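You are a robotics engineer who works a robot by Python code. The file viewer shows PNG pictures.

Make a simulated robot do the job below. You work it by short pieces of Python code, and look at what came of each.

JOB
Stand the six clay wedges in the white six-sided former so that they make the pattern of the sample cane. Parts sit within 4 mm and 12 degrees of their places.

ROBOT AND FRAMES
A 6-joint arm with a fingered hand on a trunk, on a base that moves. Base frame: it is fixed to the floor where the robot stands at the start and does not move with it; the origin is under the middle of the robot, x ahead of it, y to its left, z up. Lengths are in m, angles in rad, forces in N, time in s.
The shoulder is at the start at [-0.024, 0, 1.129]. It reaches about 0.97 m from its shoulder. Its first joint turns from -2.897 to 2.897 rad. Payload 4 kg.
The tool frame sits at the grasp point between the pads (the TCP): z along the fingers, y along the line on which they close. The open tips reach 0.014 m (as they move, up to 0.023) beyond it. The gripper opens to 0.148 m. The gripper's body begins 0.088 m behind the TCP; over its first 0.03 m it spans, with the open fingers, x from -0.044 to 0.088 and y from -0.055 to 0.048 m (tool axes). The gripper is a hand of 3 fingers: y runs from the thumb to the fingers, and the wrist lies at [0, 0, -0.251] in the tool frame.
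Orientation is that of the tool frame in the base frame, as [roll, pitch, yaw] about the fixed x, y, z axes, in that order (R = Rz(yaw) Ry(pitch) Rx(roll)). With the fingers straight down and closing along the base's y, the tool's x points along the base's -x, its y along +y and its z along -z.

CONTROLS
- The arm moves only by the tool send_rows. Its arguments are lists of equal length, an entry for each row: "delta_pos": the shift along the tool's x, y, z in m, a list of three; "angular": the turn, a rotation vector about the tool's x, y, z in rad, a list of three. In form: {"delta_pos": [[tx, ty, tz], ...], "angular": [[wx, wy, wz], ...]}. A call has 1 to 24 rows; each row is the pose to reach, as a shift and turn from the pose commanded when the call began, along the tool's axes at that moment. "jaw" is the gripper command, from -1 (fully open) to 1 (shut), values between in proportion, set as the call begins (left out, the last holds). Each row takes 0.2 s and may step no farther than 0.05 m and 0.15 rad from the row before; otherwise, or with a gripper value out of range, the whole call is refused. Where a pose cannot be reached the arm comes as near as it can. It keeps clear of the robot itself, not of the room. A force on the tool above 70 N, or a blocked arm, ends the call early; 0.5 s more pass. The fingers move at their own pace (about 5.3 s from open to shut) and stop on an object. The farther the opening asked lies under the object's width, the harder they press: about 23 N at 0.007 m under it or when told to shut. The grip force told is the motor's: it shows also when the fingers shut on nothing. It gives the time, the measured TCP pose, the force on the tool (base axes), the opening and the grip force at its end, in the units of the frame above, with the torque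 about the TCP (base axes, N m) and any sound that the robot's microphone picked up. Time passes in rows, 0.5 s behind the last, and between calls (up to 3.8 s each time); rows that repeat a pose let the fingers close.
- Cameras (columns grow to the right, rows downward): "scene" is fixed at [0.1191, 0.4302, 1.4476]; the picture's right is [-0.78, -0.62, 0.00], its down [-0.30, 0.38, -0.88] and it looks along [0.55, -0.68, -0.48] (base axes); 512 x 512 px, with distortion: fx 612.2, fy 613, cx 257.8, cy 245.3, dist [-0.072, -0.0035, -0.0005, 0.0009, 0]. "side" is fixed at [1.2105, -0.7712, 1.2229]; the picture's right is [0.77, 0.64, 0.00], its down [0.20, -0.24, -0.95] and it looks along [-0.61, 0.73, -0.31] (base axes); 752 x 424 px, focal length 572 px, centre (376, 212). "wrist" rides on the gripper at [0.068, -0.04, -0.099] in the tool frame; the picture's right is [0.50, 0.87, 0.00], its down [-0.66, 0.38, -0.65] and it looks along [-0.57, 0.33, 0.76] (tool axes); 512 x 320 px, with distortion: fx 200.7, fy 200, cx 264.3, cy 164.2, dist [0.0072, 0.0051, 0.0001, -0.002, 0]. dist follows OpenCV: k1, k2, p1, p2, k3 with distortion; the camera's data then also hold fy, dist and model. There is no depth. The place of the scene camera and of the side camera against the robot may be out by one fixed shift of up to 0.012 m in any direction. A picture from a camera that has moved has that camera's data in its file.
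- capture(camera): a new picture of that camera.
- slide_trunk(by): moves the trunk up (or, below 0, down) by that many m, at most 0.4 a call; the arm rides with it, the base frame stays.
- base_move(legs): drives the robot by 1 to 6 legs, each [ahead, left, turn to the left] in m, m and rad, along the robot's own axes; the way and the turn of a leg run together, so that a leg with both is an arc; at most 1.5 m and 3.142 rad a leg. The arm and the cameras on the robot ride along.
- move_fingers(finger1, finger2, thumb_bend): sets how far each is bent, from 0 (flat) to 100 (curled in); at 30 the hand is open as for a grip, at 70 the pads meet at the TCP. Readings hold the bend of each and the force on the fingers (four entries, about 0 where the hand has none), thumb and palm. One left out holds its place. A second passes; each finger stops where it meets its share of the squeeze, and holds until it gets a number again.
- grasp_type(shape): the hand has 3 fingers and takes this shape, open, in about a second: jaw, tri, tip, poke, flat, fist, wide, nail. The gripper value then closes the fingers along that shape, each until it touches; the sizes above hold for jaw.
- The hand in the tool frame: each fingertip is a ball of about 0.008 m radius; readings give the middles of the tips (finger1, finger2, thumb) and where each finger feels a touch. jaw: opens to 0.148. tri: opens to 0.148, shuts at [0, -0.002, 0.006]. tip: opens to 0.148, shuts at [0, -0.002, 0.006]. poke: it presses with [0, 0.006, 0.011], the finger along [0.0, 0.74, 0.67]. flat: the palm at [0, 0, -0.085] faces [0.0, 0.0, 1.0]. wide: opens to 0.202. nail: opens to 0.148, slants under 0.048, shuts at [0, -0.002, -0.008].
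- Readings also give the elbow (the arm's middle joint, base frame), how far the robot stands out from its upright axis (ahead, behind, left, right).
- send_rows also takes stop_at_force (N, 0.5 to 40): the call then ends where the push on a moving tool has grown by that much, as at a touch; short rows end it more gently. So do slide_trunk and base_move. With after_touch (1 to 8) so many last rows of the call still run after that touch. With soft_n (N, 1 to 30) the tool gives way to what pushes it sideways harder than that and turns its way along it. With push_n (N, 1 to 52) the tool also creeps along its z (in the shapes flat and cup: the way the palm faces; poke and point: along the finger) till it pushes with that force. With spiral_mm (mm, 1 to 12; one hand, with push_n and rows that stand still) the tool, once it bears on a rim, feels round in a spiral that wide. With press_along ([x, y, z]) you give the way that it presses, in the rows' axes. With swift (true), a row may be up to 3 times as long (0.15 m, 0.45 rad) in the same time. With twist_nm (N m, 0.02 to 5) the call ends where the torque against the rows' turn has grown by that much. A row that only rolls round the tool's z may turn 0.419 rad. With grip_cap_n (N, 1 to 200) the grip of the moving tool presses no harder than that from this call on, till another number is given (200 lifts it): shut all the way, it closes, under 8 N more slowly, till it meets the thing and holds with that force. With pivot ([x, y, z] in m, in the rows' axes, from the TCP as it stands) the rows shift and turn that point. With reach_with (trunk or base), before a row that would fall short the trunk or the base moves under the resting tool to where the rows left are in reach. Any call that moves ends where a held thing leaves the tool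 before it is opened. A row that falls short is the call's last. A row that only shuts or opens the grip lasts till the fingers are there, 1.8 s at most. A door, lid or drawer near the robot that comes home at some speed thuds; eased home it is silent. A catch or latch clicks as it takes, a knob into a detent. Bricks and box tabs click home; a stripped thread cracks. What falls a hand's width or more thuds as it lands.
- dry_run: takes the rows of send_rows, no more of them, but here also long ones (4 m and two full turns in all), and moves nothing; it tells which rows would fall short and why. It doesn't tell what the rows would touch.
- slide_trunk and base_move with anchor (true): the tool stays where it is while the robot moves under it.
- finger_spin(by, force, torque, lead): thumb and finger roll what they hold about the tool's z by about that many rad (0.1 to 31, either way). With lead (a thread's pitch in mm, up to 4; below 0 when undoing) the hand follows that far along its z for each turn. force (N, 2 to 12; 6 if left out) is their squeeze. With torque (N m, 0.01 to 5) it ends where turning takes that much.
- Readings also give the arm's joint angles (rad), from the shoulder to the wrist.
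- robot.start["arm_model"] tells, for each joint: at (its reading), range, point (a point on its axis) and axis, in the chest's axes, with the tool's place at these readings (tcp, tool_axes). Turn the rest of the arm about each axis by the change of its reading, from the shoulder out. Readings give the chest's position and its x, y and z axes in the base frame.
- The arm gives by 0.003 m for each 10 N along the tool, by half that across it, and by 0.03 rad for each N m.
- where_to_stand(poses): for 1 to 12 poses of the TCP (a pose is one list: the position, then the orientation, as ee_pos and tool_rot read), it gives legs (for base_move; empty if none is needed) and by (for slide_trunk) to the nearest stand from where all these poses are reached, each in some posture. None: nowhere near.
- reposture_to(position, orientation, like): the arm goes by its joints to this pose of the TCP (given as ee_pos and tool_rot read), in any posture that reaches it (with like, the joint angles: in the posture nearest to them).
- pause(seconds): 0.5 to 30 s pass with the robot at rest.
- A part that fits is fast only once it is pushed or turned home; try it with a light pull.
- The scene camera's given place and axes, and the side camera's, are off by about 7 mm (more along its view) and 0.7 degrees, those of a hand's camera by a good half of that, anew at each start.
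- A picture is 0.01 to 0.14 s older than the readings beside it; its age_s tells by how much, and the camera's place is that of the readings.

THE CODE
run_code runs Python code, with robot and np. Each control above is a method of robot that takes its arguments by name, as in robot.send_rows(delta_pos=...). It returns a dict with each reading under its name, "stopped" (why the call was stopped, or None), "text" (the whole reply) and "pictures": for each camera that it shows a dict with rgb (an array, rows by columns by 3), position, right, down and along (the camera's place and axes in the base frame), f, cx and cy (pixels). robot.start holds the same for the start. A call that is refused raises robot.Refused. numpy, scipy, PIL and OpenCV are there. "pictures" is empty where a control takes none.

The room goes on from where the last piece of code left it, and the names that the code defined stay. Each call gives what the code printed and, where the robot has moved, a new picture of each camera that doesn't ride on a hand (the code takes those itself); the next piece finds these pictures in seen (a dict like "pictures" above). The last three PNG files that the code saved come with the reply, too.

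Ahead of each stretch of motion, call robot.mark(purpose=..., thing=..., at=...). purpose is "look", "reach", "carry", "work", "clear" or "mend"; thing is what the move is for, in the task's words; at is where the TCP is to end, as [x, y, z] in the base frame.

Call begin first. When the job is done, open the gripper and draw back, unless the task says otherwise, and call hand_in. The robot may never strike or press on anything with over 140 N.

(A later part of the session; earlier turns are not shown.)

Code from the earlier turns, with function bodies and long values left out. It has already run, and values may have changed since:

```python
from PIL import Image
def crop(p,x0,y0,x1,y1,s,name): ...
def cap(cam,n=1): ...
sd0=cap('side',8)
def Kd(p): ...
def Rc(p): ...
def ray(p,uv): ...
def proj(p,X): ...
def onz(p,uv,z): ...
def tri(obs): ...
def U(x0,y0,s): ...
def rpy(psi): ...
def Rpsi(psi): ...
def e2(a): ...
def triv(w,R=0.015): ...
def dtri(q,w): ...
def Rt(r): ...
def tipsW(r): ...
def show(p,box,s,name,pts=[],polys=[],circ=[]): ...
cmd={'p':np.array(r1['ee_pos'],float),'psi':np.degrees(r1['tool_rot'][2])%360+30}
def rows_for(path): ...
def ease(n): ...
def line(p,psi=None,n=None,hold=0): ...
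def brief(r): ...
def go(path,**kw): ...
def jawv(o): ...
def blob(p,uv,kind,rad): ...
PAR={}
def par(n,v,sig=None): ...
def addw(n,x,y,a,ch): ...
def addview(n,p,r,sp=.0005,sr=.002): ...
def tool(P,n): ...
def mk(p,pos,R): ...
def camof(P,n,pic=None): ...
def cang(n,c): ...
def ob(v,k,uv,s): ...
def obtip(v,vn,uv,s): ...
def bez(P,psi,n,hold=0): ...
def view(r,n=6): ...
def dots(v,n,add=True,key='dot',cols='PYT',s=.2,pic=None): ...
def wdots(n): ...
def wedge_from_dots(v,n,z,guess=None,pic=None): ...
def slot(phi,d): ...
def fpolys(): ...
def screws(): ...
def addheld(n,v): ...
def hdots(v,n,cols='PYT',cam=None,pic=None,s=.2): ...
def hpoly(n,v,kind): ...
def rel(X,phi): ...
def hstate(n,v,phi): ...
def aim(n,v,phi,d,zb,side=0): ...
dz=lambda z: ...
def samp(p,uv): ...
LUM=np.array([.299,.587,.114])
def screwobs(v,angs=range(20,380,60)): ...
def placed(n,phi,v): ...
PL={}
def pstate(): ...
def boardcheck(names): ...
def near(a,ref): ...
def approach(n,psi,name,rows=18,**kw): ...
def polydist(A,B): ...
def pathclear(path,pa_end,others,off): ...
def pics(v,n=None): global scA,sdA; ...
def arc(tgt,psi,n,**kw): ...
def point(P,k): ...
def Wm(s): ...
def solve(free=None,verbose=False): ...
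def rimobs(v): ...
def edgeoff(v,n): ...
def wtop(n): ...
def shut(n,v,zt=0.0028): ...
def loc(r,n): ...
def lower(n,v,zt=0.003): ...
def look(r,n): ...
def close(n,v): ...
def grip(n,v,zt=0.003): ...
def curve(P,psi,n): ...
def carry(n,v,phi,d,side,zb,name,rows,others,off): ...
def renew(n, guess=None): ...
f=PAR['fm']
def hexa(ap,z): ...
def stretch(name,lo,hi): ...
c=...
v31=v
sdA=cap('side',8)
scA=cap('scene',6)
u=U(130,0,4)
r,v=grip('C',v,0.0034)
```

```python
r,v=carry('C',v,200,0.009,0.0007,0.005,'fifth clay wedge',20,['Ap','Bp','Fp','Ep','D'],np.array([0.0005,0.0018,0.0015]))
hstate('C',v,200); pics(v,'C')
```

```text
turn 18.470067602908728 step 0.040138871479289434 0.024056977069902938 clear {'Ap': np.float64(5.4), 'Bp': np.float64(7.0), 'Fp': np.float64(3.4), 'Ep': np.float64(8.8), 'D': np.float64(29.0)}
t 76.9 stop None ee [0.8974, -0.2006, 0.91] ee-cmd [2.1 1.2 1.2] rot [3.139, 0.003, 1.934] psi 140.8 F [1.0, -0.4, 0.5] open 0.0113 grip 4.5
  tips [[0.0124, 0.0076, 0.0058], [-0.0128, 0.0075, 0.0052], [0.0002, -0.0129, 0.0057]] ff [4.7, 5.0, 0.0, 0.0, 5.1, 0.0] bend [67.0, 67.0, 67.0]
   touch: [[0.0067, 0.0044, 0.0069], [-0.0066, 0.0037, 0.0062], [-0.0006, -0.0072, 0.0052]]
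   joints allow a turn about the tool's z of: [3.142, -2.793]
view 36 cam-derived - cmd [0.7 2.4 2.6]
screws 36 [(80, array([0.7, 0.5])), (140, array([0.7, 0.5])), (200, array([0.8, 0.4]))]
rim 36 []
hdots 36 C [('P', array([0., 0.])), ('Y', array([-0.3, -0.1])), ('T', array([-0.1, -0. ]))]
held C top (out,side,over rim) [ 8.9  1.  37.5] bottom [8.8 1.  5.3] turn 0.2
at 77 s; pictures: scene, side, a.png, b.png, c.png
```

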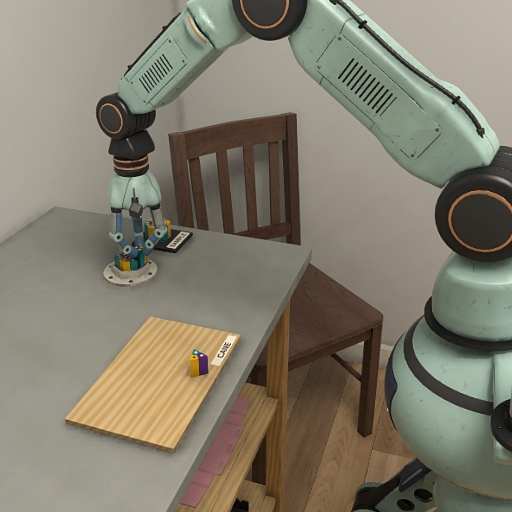

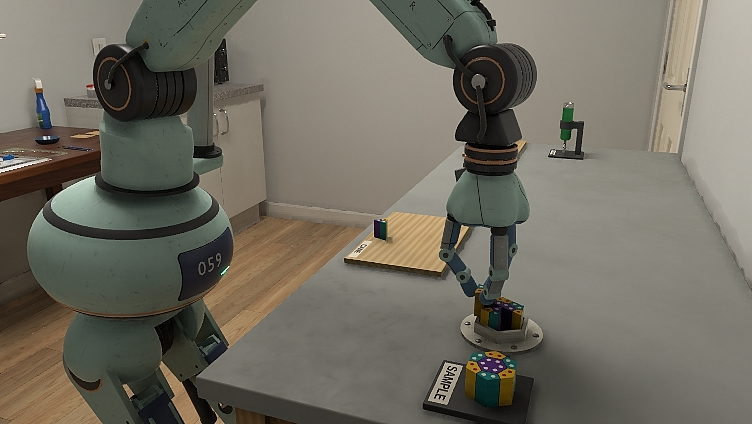

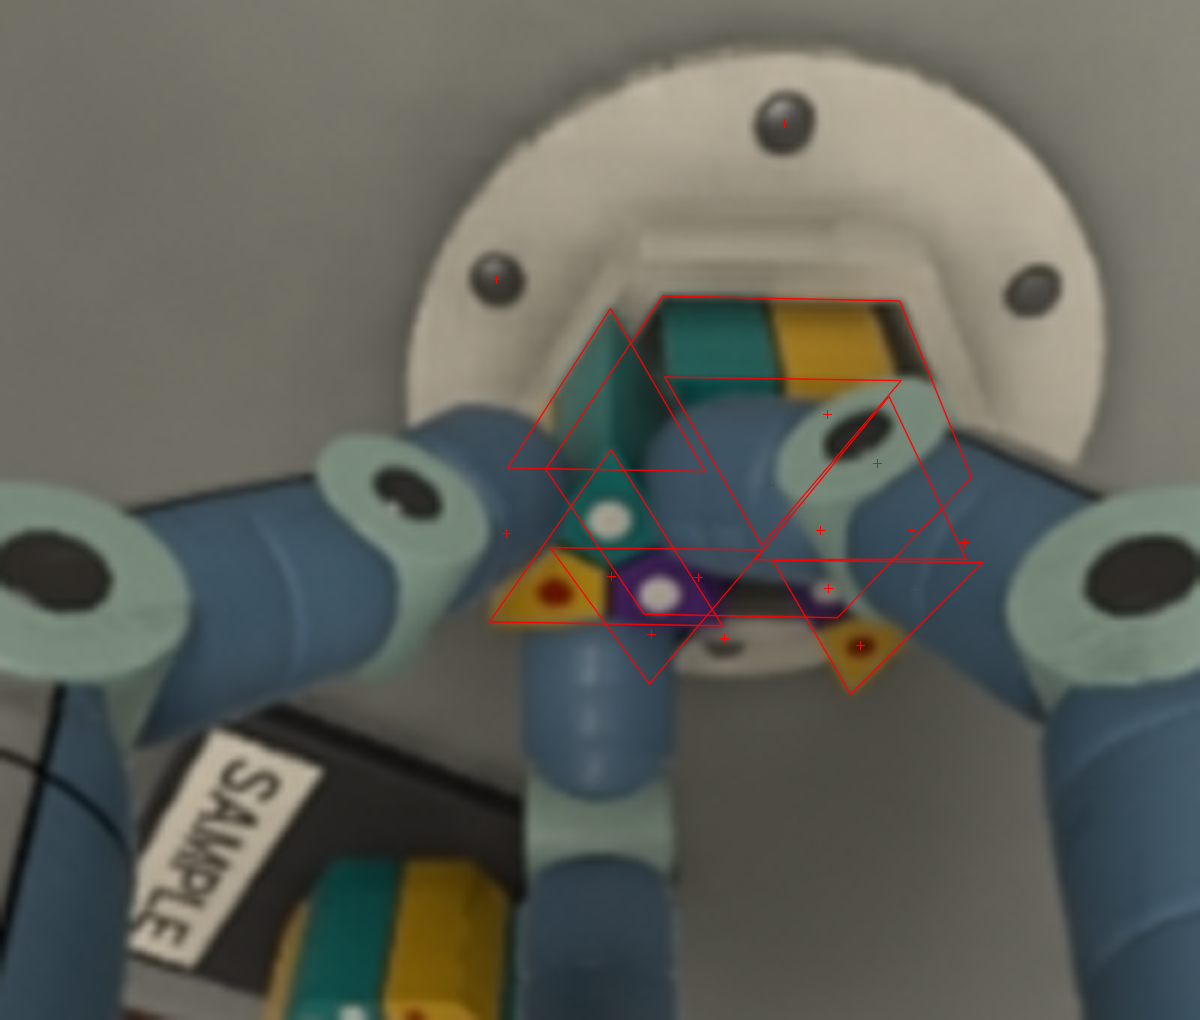

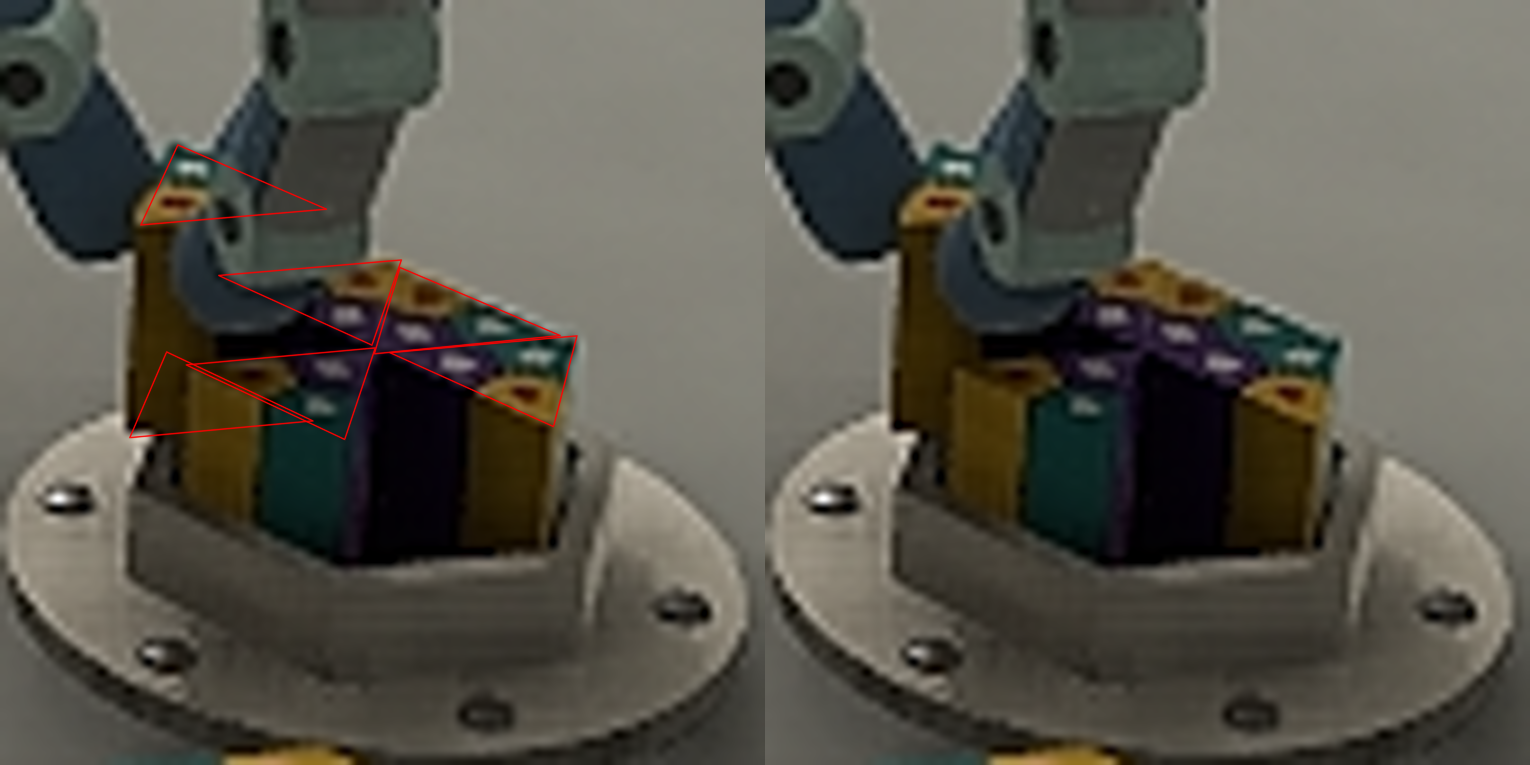

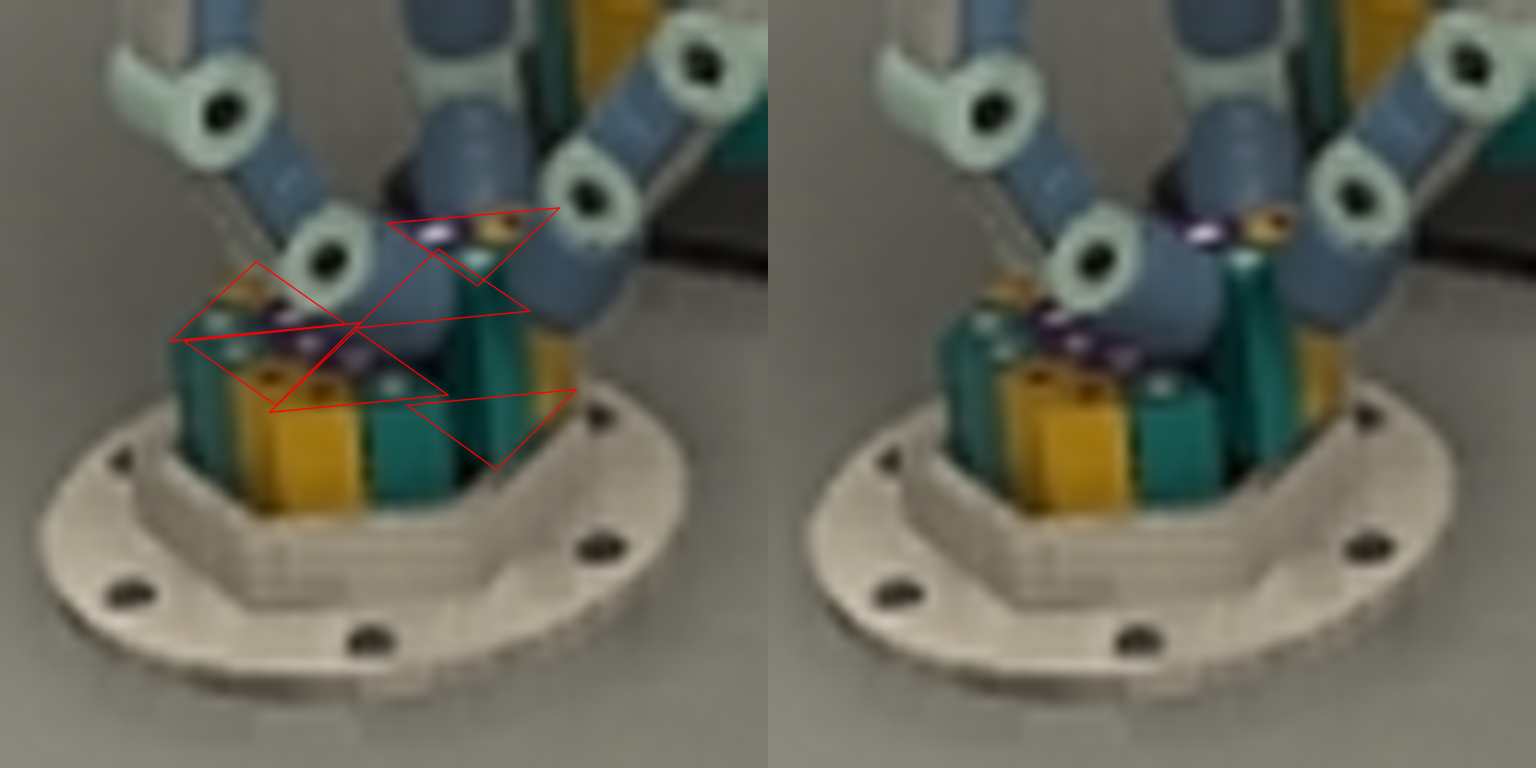

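```python
hdots(v,'C','YT','sd',sdA,.3); hdots(v,'C','PT','sc',scA,.3); ob(v,('h','C','bot','T',v),U(165,55,6)(608,309),.7); ob('sd',('h','C','bot','Y',v),U(460,268,9)(128,432),.6); dots(v,'Bp',cols='Y')
dots('sc','Fp',pic=scA,cols='T',s=.3); dots('sc','Ep',pic=scA,cols='P',s=.3)
solve(['v'+v,'hC']+['w'+n for n in PL]); pstate(); print(PAR['hC'])
p0,ps=aim('C',v,200,0.006,0.002,0.0004); p1,_=aim('C',v,200,0.0035,0.0016,0.0); p2,_=aim('C',v,200,0.0012,0.0016,-0.0012)
r=go([((cmd['p']+p0)/2,ps),(p0,ps),(p1,ps),((2*p1+p2)/3,ps),((p1+2*p2)/3,ps),(p2,ps)])
v=loc(r,'C'); hstate('C',v,200); pics(v,'C')
for n in PL: dots('sd',n,pic=sdA,add=False)
```

```text
hdots 36 C [('Y', array([-0.8, -0.4])), ('T', array([-0.7, -0.5]))]
hdots 36 C [('P', array([-0.1,  0.1])), ('T', array([0., 0.]))]
36 Bp [('Y', array([0.1, 0.1]))]
sc Fp [('T', array([-0.2,  0.1]))]
sc Ep [('P', array([-0.1,  0.1]))]
Ap 260 [ 1.6 -0.4 17.9] turn 0.6
Bp 20 [ 1.5 -1.2 17.9] turn 0.7
Fp 140 [ 1.2  1.5 17.9] turn 0.0
Ep 80 [-2.1  0.  17.9] turn 1.5
[-0.001   0.001   0.0037 -0.0005 -0.0017 91.0175]
held C top (out,side,over rim) [ 9.3  0.8 37.9] bottom [9.2 0.9 5.7] turn 0.2
held C top (out,side,over rim) [ 9.3  0.8 37.9] bottom [9.2 0.9 5.7] turn 0.2
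held C top (out,side,over rim) [ 9.3  0.8 37.9] bottom [9.2 0.9 5.7] turn 0.2
t 78.3 stop None ee [0.9021, -0.1963, 0.9041] ee-cmd [-0.1  0.9 -0.6] rot [3.139, 0.003, 1.934] psi 140.8 F [-0.1, 0.5, -0.1] open 0.0113 grip 5.2
  tips [[0.0124, 0.0076, 0.0058], [-0.0124, 0.0069, 0.0059], [0.0002, -0.0129, 0.0057]] ff [4.5, 5.1, 0.0, 0.1, 5.1, 0.0] bend [67.0, 67.0, 67.0]
   touch: [[0.0072, 0.0039, 0.0064], [-0.0066, 0.0042, 0.0063], [-0.0007, -0.0068, 0.0057]]
   joints allow a turn about the tool's z of: [3.142, -2.793]
view 37 cam-derived - cmd [-1.5  1.5  1.3]
screws 37 [(80, array([-1.3, -0.4])), (140, array([-1.6, -0.7])), (200, array([-1.6, -0.5]))]
rim 37 []
hdots 37 C [('P', array([ 0.3, -0.1])), ('Y', array([-0. , -0.2])), ('T', array([ 0.1, -0.1]))]
held C top (out,side,over rim) [ 1.4 -1.6 32.2] bottom [ 1.4 -1.5 -0. ] turn 0.2
sd Ap [('P', array([ 0.7, -1.3])), ('Y', array([0.2, 0.1])), ('T', array([0.1, 0. ]))]
sd Bp [('P', array([0. , 0.1])), ('Y', array([-0.1, -0. ])), ('T', array([0.2, 0. ]))]
sd Fp [('P', array([-0.5, -0.6])), ('Y', array([-0.3, -1.8])), ('T', array([0.3, 0.4]))]
sd Ep [('P', array([1.1, 0.1])), ('Y', array([ 1.7, -0.1])), ('T', array([1.1, 0.2]))]
at 78 s; pictures: scene, side, a.png, b.png, c.png
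```

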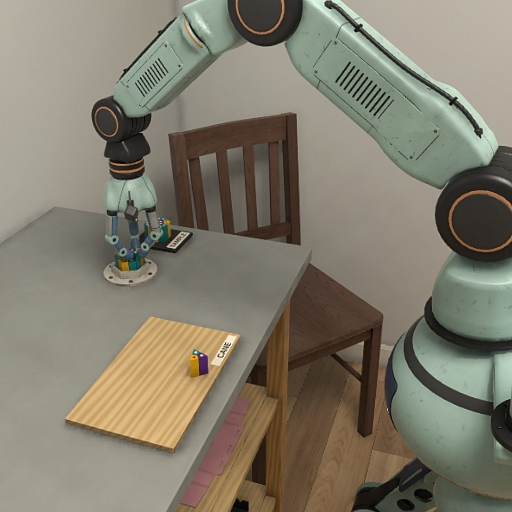

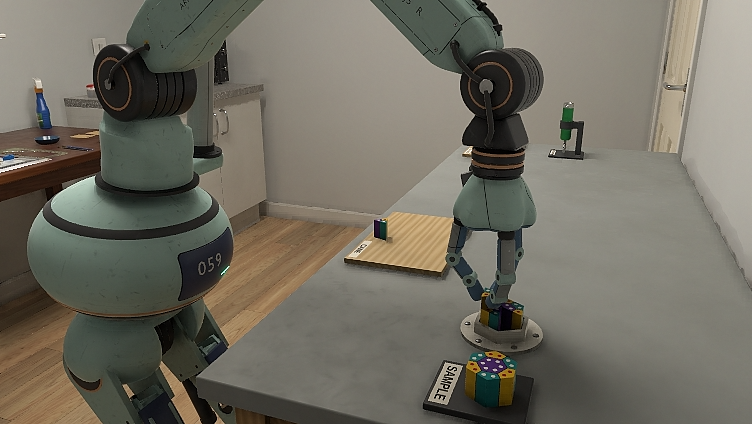

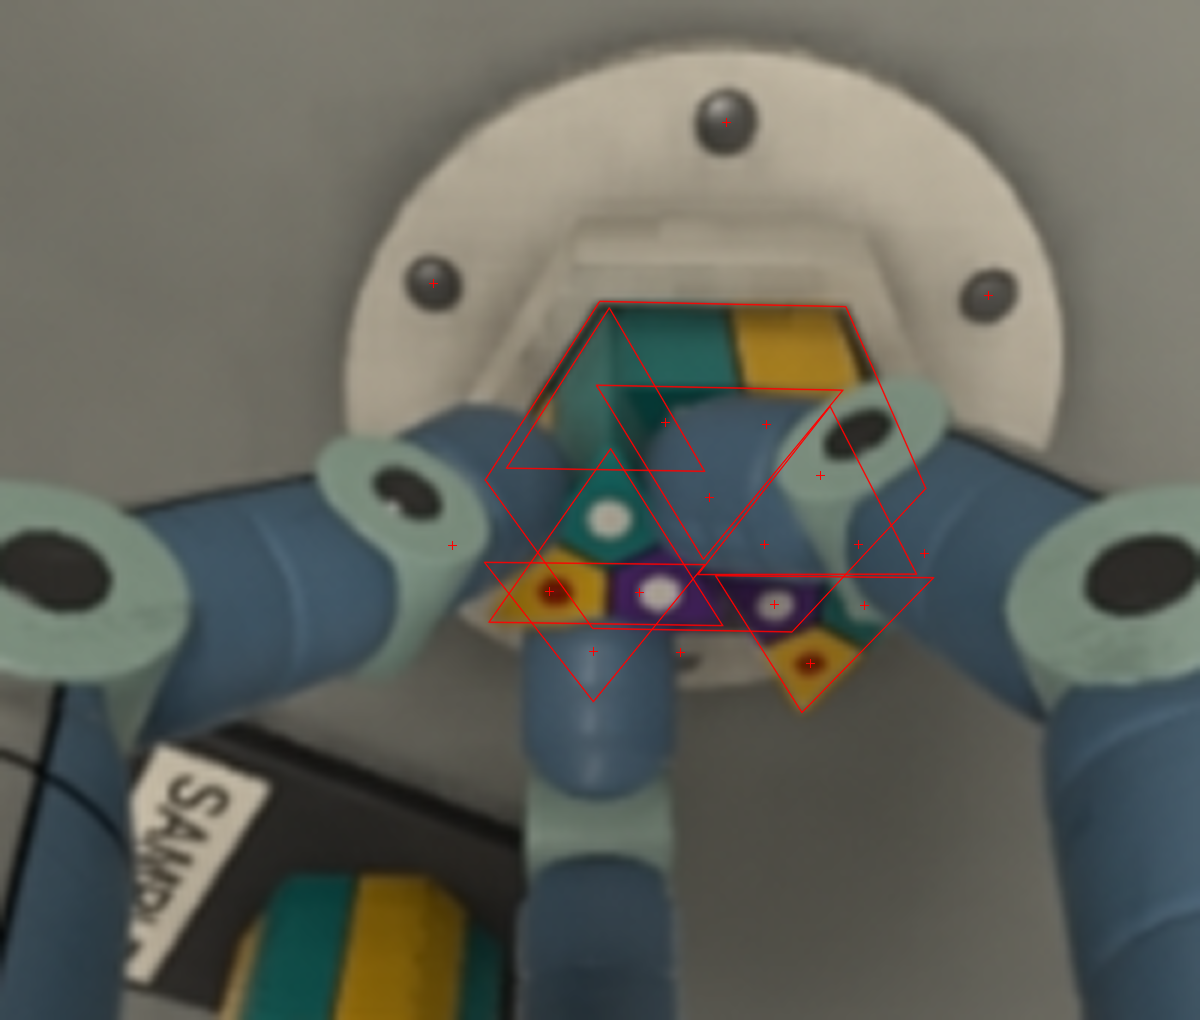

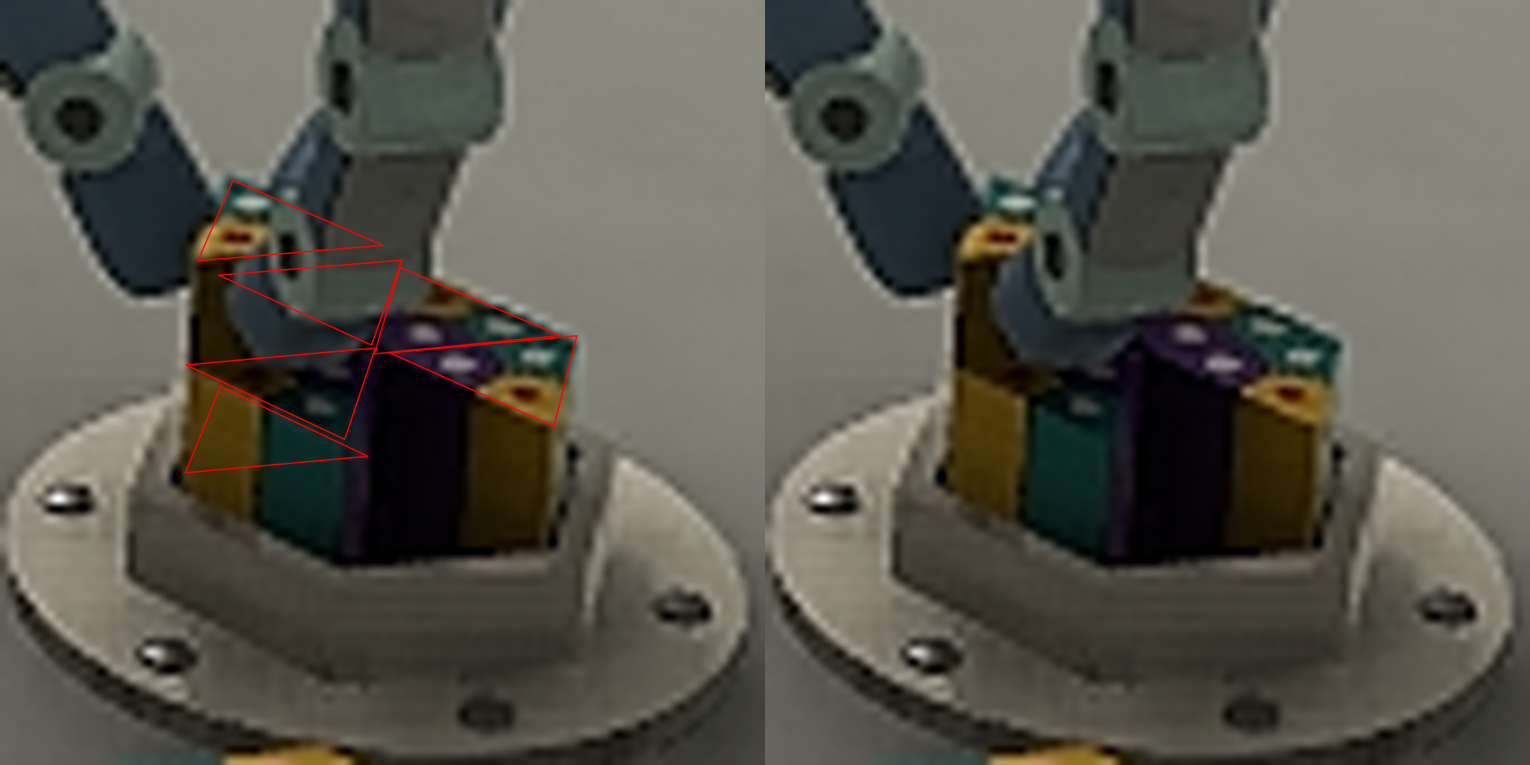

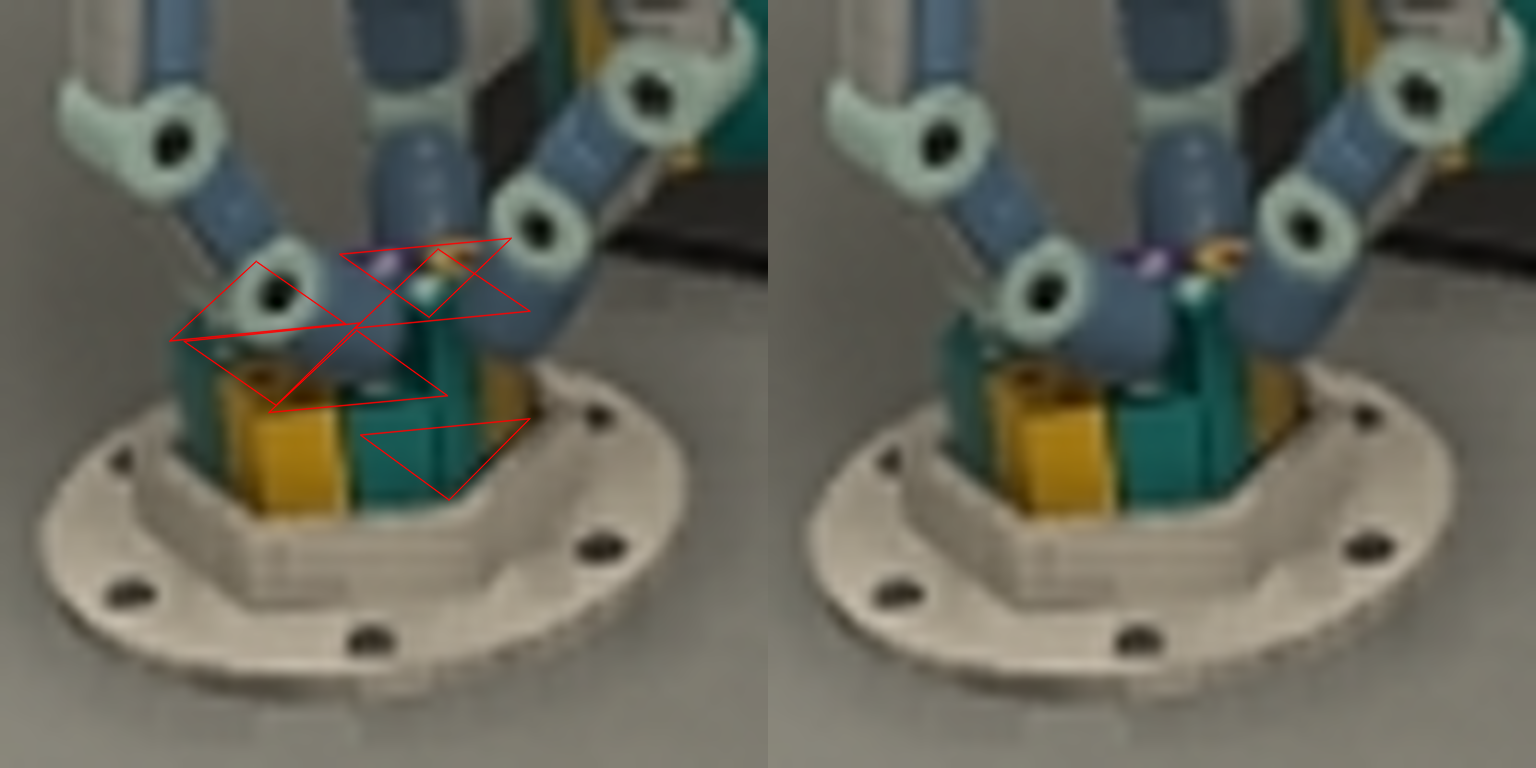

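```python
renew('Fp',0.0021*e2(50)); renew('Ep',0.0015*e2(45))
p1,ps=aim('C',v,200,0.0006,-0.0005,-0.0004); p2,_=aim('C',v,200,0.0006,-0.0035,-0.0004)
r=go([(p1,cmd['psi']),((p1+p2)/2,cmd['psi']),(p2,cmd['psi'])],stop_at_force=2.0)
if r['stopped']: cmd['p']=np.r_[p2[:2],r['ee_pos'][2]]
v=loc(r,'C'); hstate('C',v,200); pics(v,'C')
for n in ['Ap','Bp','Ep']: dots('sd',n,pic=sdA,add=False)
```

```text
held C top (out,side,over rim) [ 1.4 -1.6 32.2] bottom [ 1.4 -1.5 -0. ] turn 0.2
held C top (out,side,over rim) [ 1.4 -1.6 32.2] bottom [ 1.4 -1.5 -0. ] turn 0.2
STOPPED time: 79.9
ee_pos: [0.9045, -0.1968, 0.9022]
tool_rot: [3.139, 0.003, 1.934]
contact_force: [-0.2, 0.4, 0.4]
moment: [0.0, 0.02, 0.0]
opening: 0.0113
gripper_force: 5.4
shape: tri
bend: [67.0, 67.0, 67.0]
finger forces: [4.6, 5.8, 0.0, 0.0, 5.3, 0.1]
fingertips: [[0.0124, 0.0076, 0.0058], [-0.0124, 0.0069, 0.0059], [0.0002, -0.0129, 0.0057]]
touch: [[0.0074, 0.0036, 0.0058], [-0.0077, 0.0035, 0.0061], [-0.0004, -0.0065, 0.0058]]
joint angles: [0.192, 0.721, 0.0, 1.426, 0.03, 0.866, -0.218]
elbow: [0.6175, -0.237, 1.346]
joints allow a turn about the tool's z of: [3.142, -2.793]
trunk travel left (down, up): [-0.278, 0.039]
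robot x, y, heading: [0.3404, -0.2836, 0.356]
stands out: [0.613, 0.276, 0.352, 0.26]
chest position: [0.2896, -0.3042, 1.1335]
chest axes: [[0.93, 0.3443, -0.1291], [-0.3472, 0.9378, 0.0], [0.1211, 0.0448, 0.9916]]
stopped in row 3: the force on the tool changed by as much as was asked; the commanded pose now lies on the row's line, as far along as the tool got
t 79.9 stop stopped in row 3: the force on the tool changed by as much as was asked; the commanded pose now lies on the row's line, as far along as the tool got ee [0.9045, -0.1968, 0.9022] ee-cmd [0. 0. 0.] rot [3.139, 0.003, 1.934] psi 140.8 F [-0.2, 0.4, 0.4] open 0.0113 grip 5.4
  tips [[0.0124, 0.0076, 0.0058], [-0.0124, 0.0069, 0.0059], [0.0002, -0.0129, 0.0057]] ff [4.6, 5.8, 0.0, 0.0, 5.3, 0.1] bend [67.0, 67.0, 67.0]
   touch: [[0.0074, 0.0036, 0.0058], [-0.0077, 0.0035, 0.0061], [-0.0004, -0.0065, 0.0058]]
   joints allow a turn about the tool's z of: [3.142, -2.793]
   stopped in row 3: the force on the tool changed by as much as was asked; the commanded pose now lies on the row's line, as far along as the tool got
view 38 cam-derived - cmd [-0.2  2.9  0.4]
screws 38 [(80, array([-0.6, -0.1])), (140, array([-0.5, -0.1])), (200, array([-0.3, -0.1]))]
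rim 38 []
hdots 38 C [('P', array([ 0.2, -0.3])), ('Y', array([ 0. , -0.2])), ('T', array([ 0. , -0.3]))]
held C top (out,side,over rim) [ 0.2 -0.8 30. ] bottom [ 0.1 -0.7 -2.2] turn 0.2
sd Ap [('P', array([ 2.2, -0.1])), ('Y', array([0. , 0.4])), ('T', array([ 0., -0.]))]
sd Bp [('P', array([0. , 0.1])), ('Y', array([-0.1, -0. ])), ('T', array([0.2, 0. ]))]
sd Ep [('P', array([0.4, 0. ])), ('Y', array([1.7, 0.1])), ('T', array([0.5, 0.2]))]
at 80 s; pictures: scene, side, a.png, b.png, c.png
```

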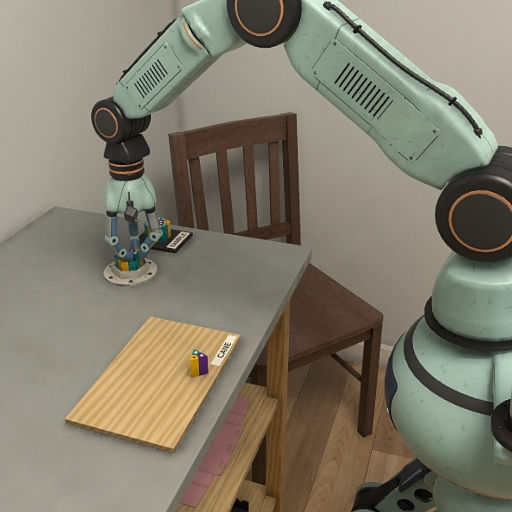

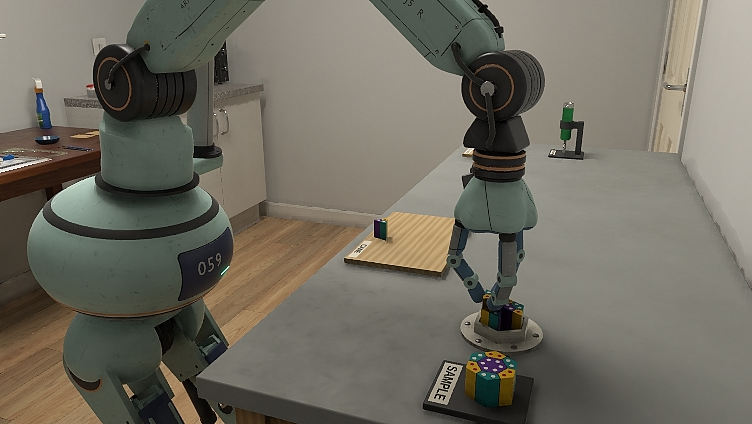

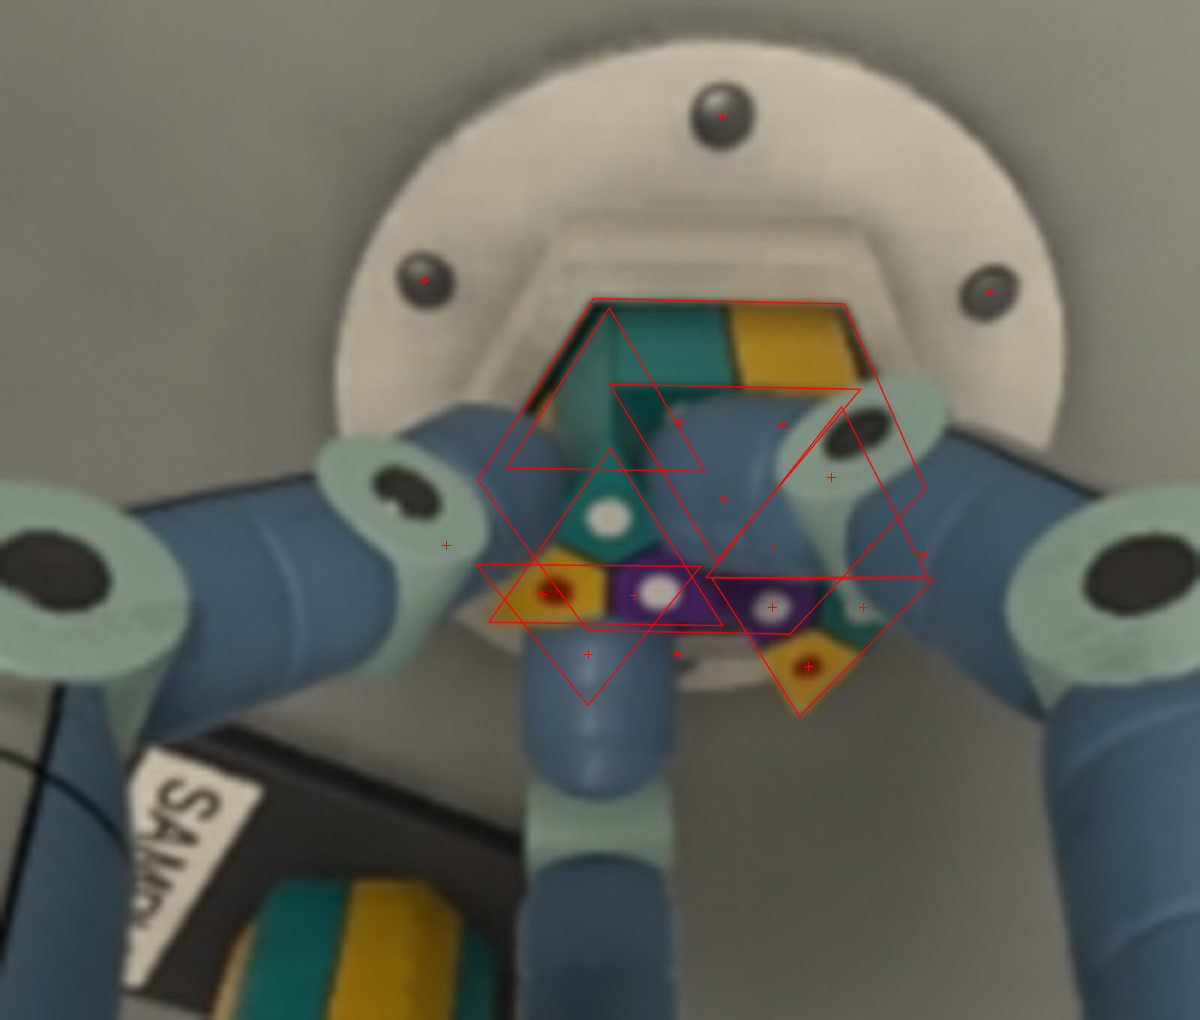

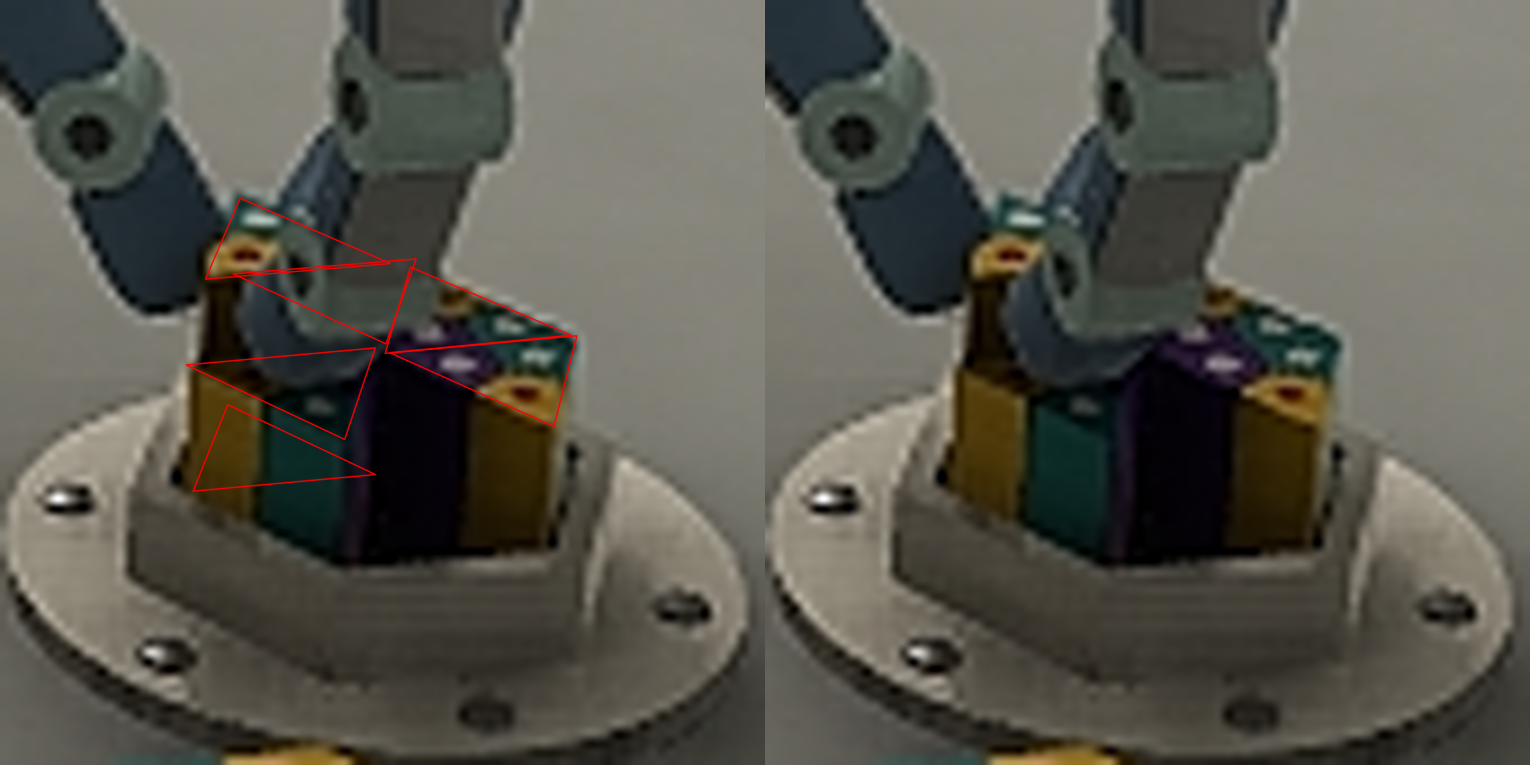

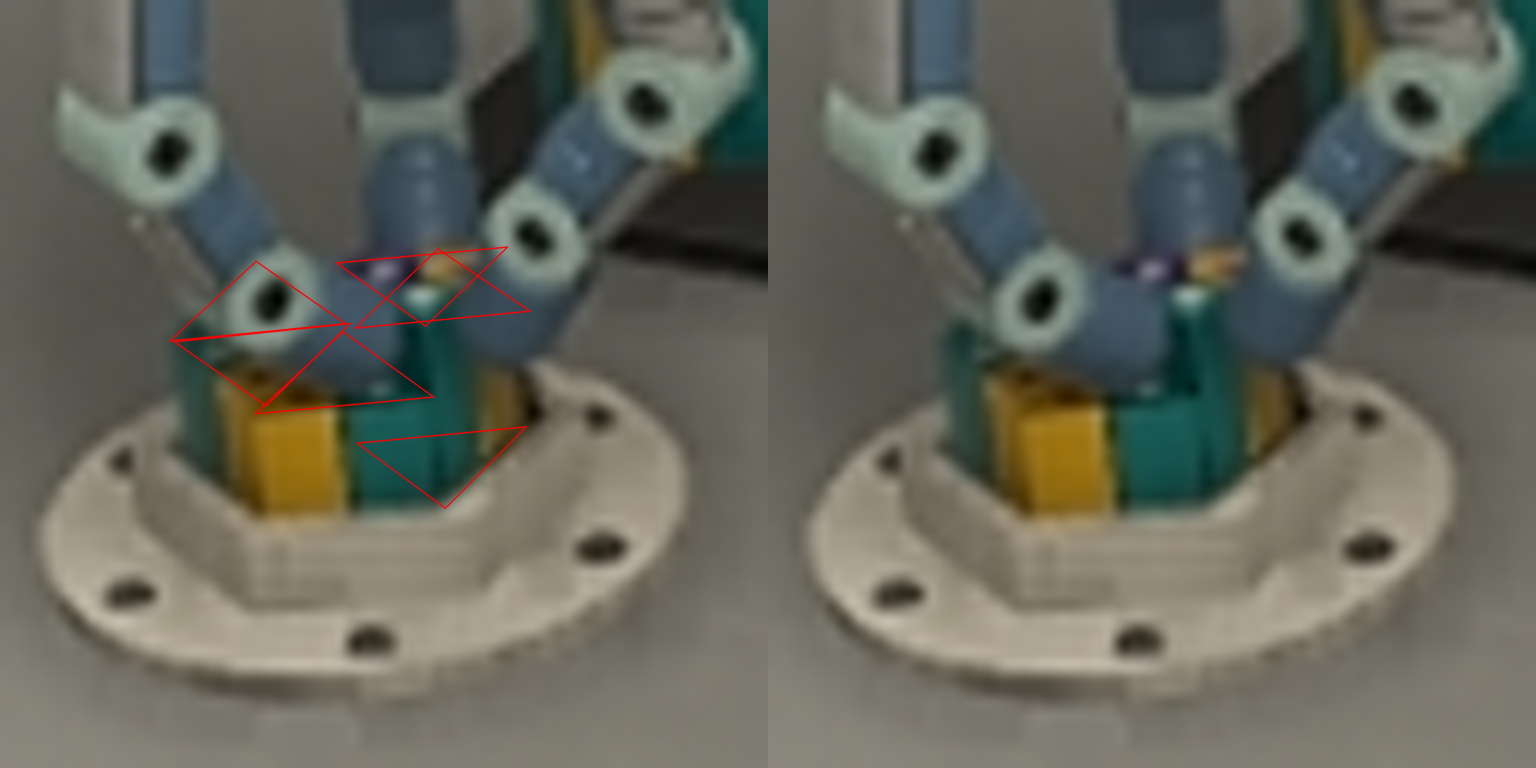

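```python
p1,_=aim('C',v,200,0.0004,-0.0009,-0.0005)
r=go([(p1,cmd['psi'])],grip_cap_n=2.0)
v=loc(r,'C'); hstate('C',v,200); pics(v,'C')
```

```text
held C top (out,side,over rim) [ 0.2 -0.8 30. ] bottom [ 0.1 -0.7 -2.2] turn 0.2
t 80.5 stop None ee [0.9034, -0.1966, 0.9028] ee-cmd [ 0.3  1.7 -0.7] rot [3.139, 0.003, 1.934] psi 140.8 F [-0.2, -0.3, -0.2] open 0.0112 grip 2.3
  tips [[0.0139, 0.007, 0.0055], [-0.0124, 0.0069, 0.0059], [0.0002, -0.0129, 0.0057]] ff [3.1, 3.4, 0.1, 0.0, 3.7, 0.1] bend [66.0, 67.0, 67.0]
   touch: [[0.0065, 0.0036, 0.0063], [-0.0064, 0.0037, 0.006], [-0.0004, -0.007, 0.0055]]
   joints allow a turn about the tool's z of: [3.142, -2.793]
view 39 cam-derived - cmd [0.3 3.  0. ]
screws 39 [(80, array([ 0.3, -0.3])), (140, array([ 0.5, -0.3])), (200, array([ 0.6, -0.4]))]
rim 39 []
hdots 39 C [('P', array([ 0.5, -0.9])), ('Y', array([ 0.3, -0.3])), ('T', array([-0. , -0.8]))]
held C top (out,side,over rim) [ 1.  -0.5 30.8] bottom [ 1.  -0.4 -1.4] turn 0.2
at 80 s; pictures: scene, side, a.png, b.png, c.png
```

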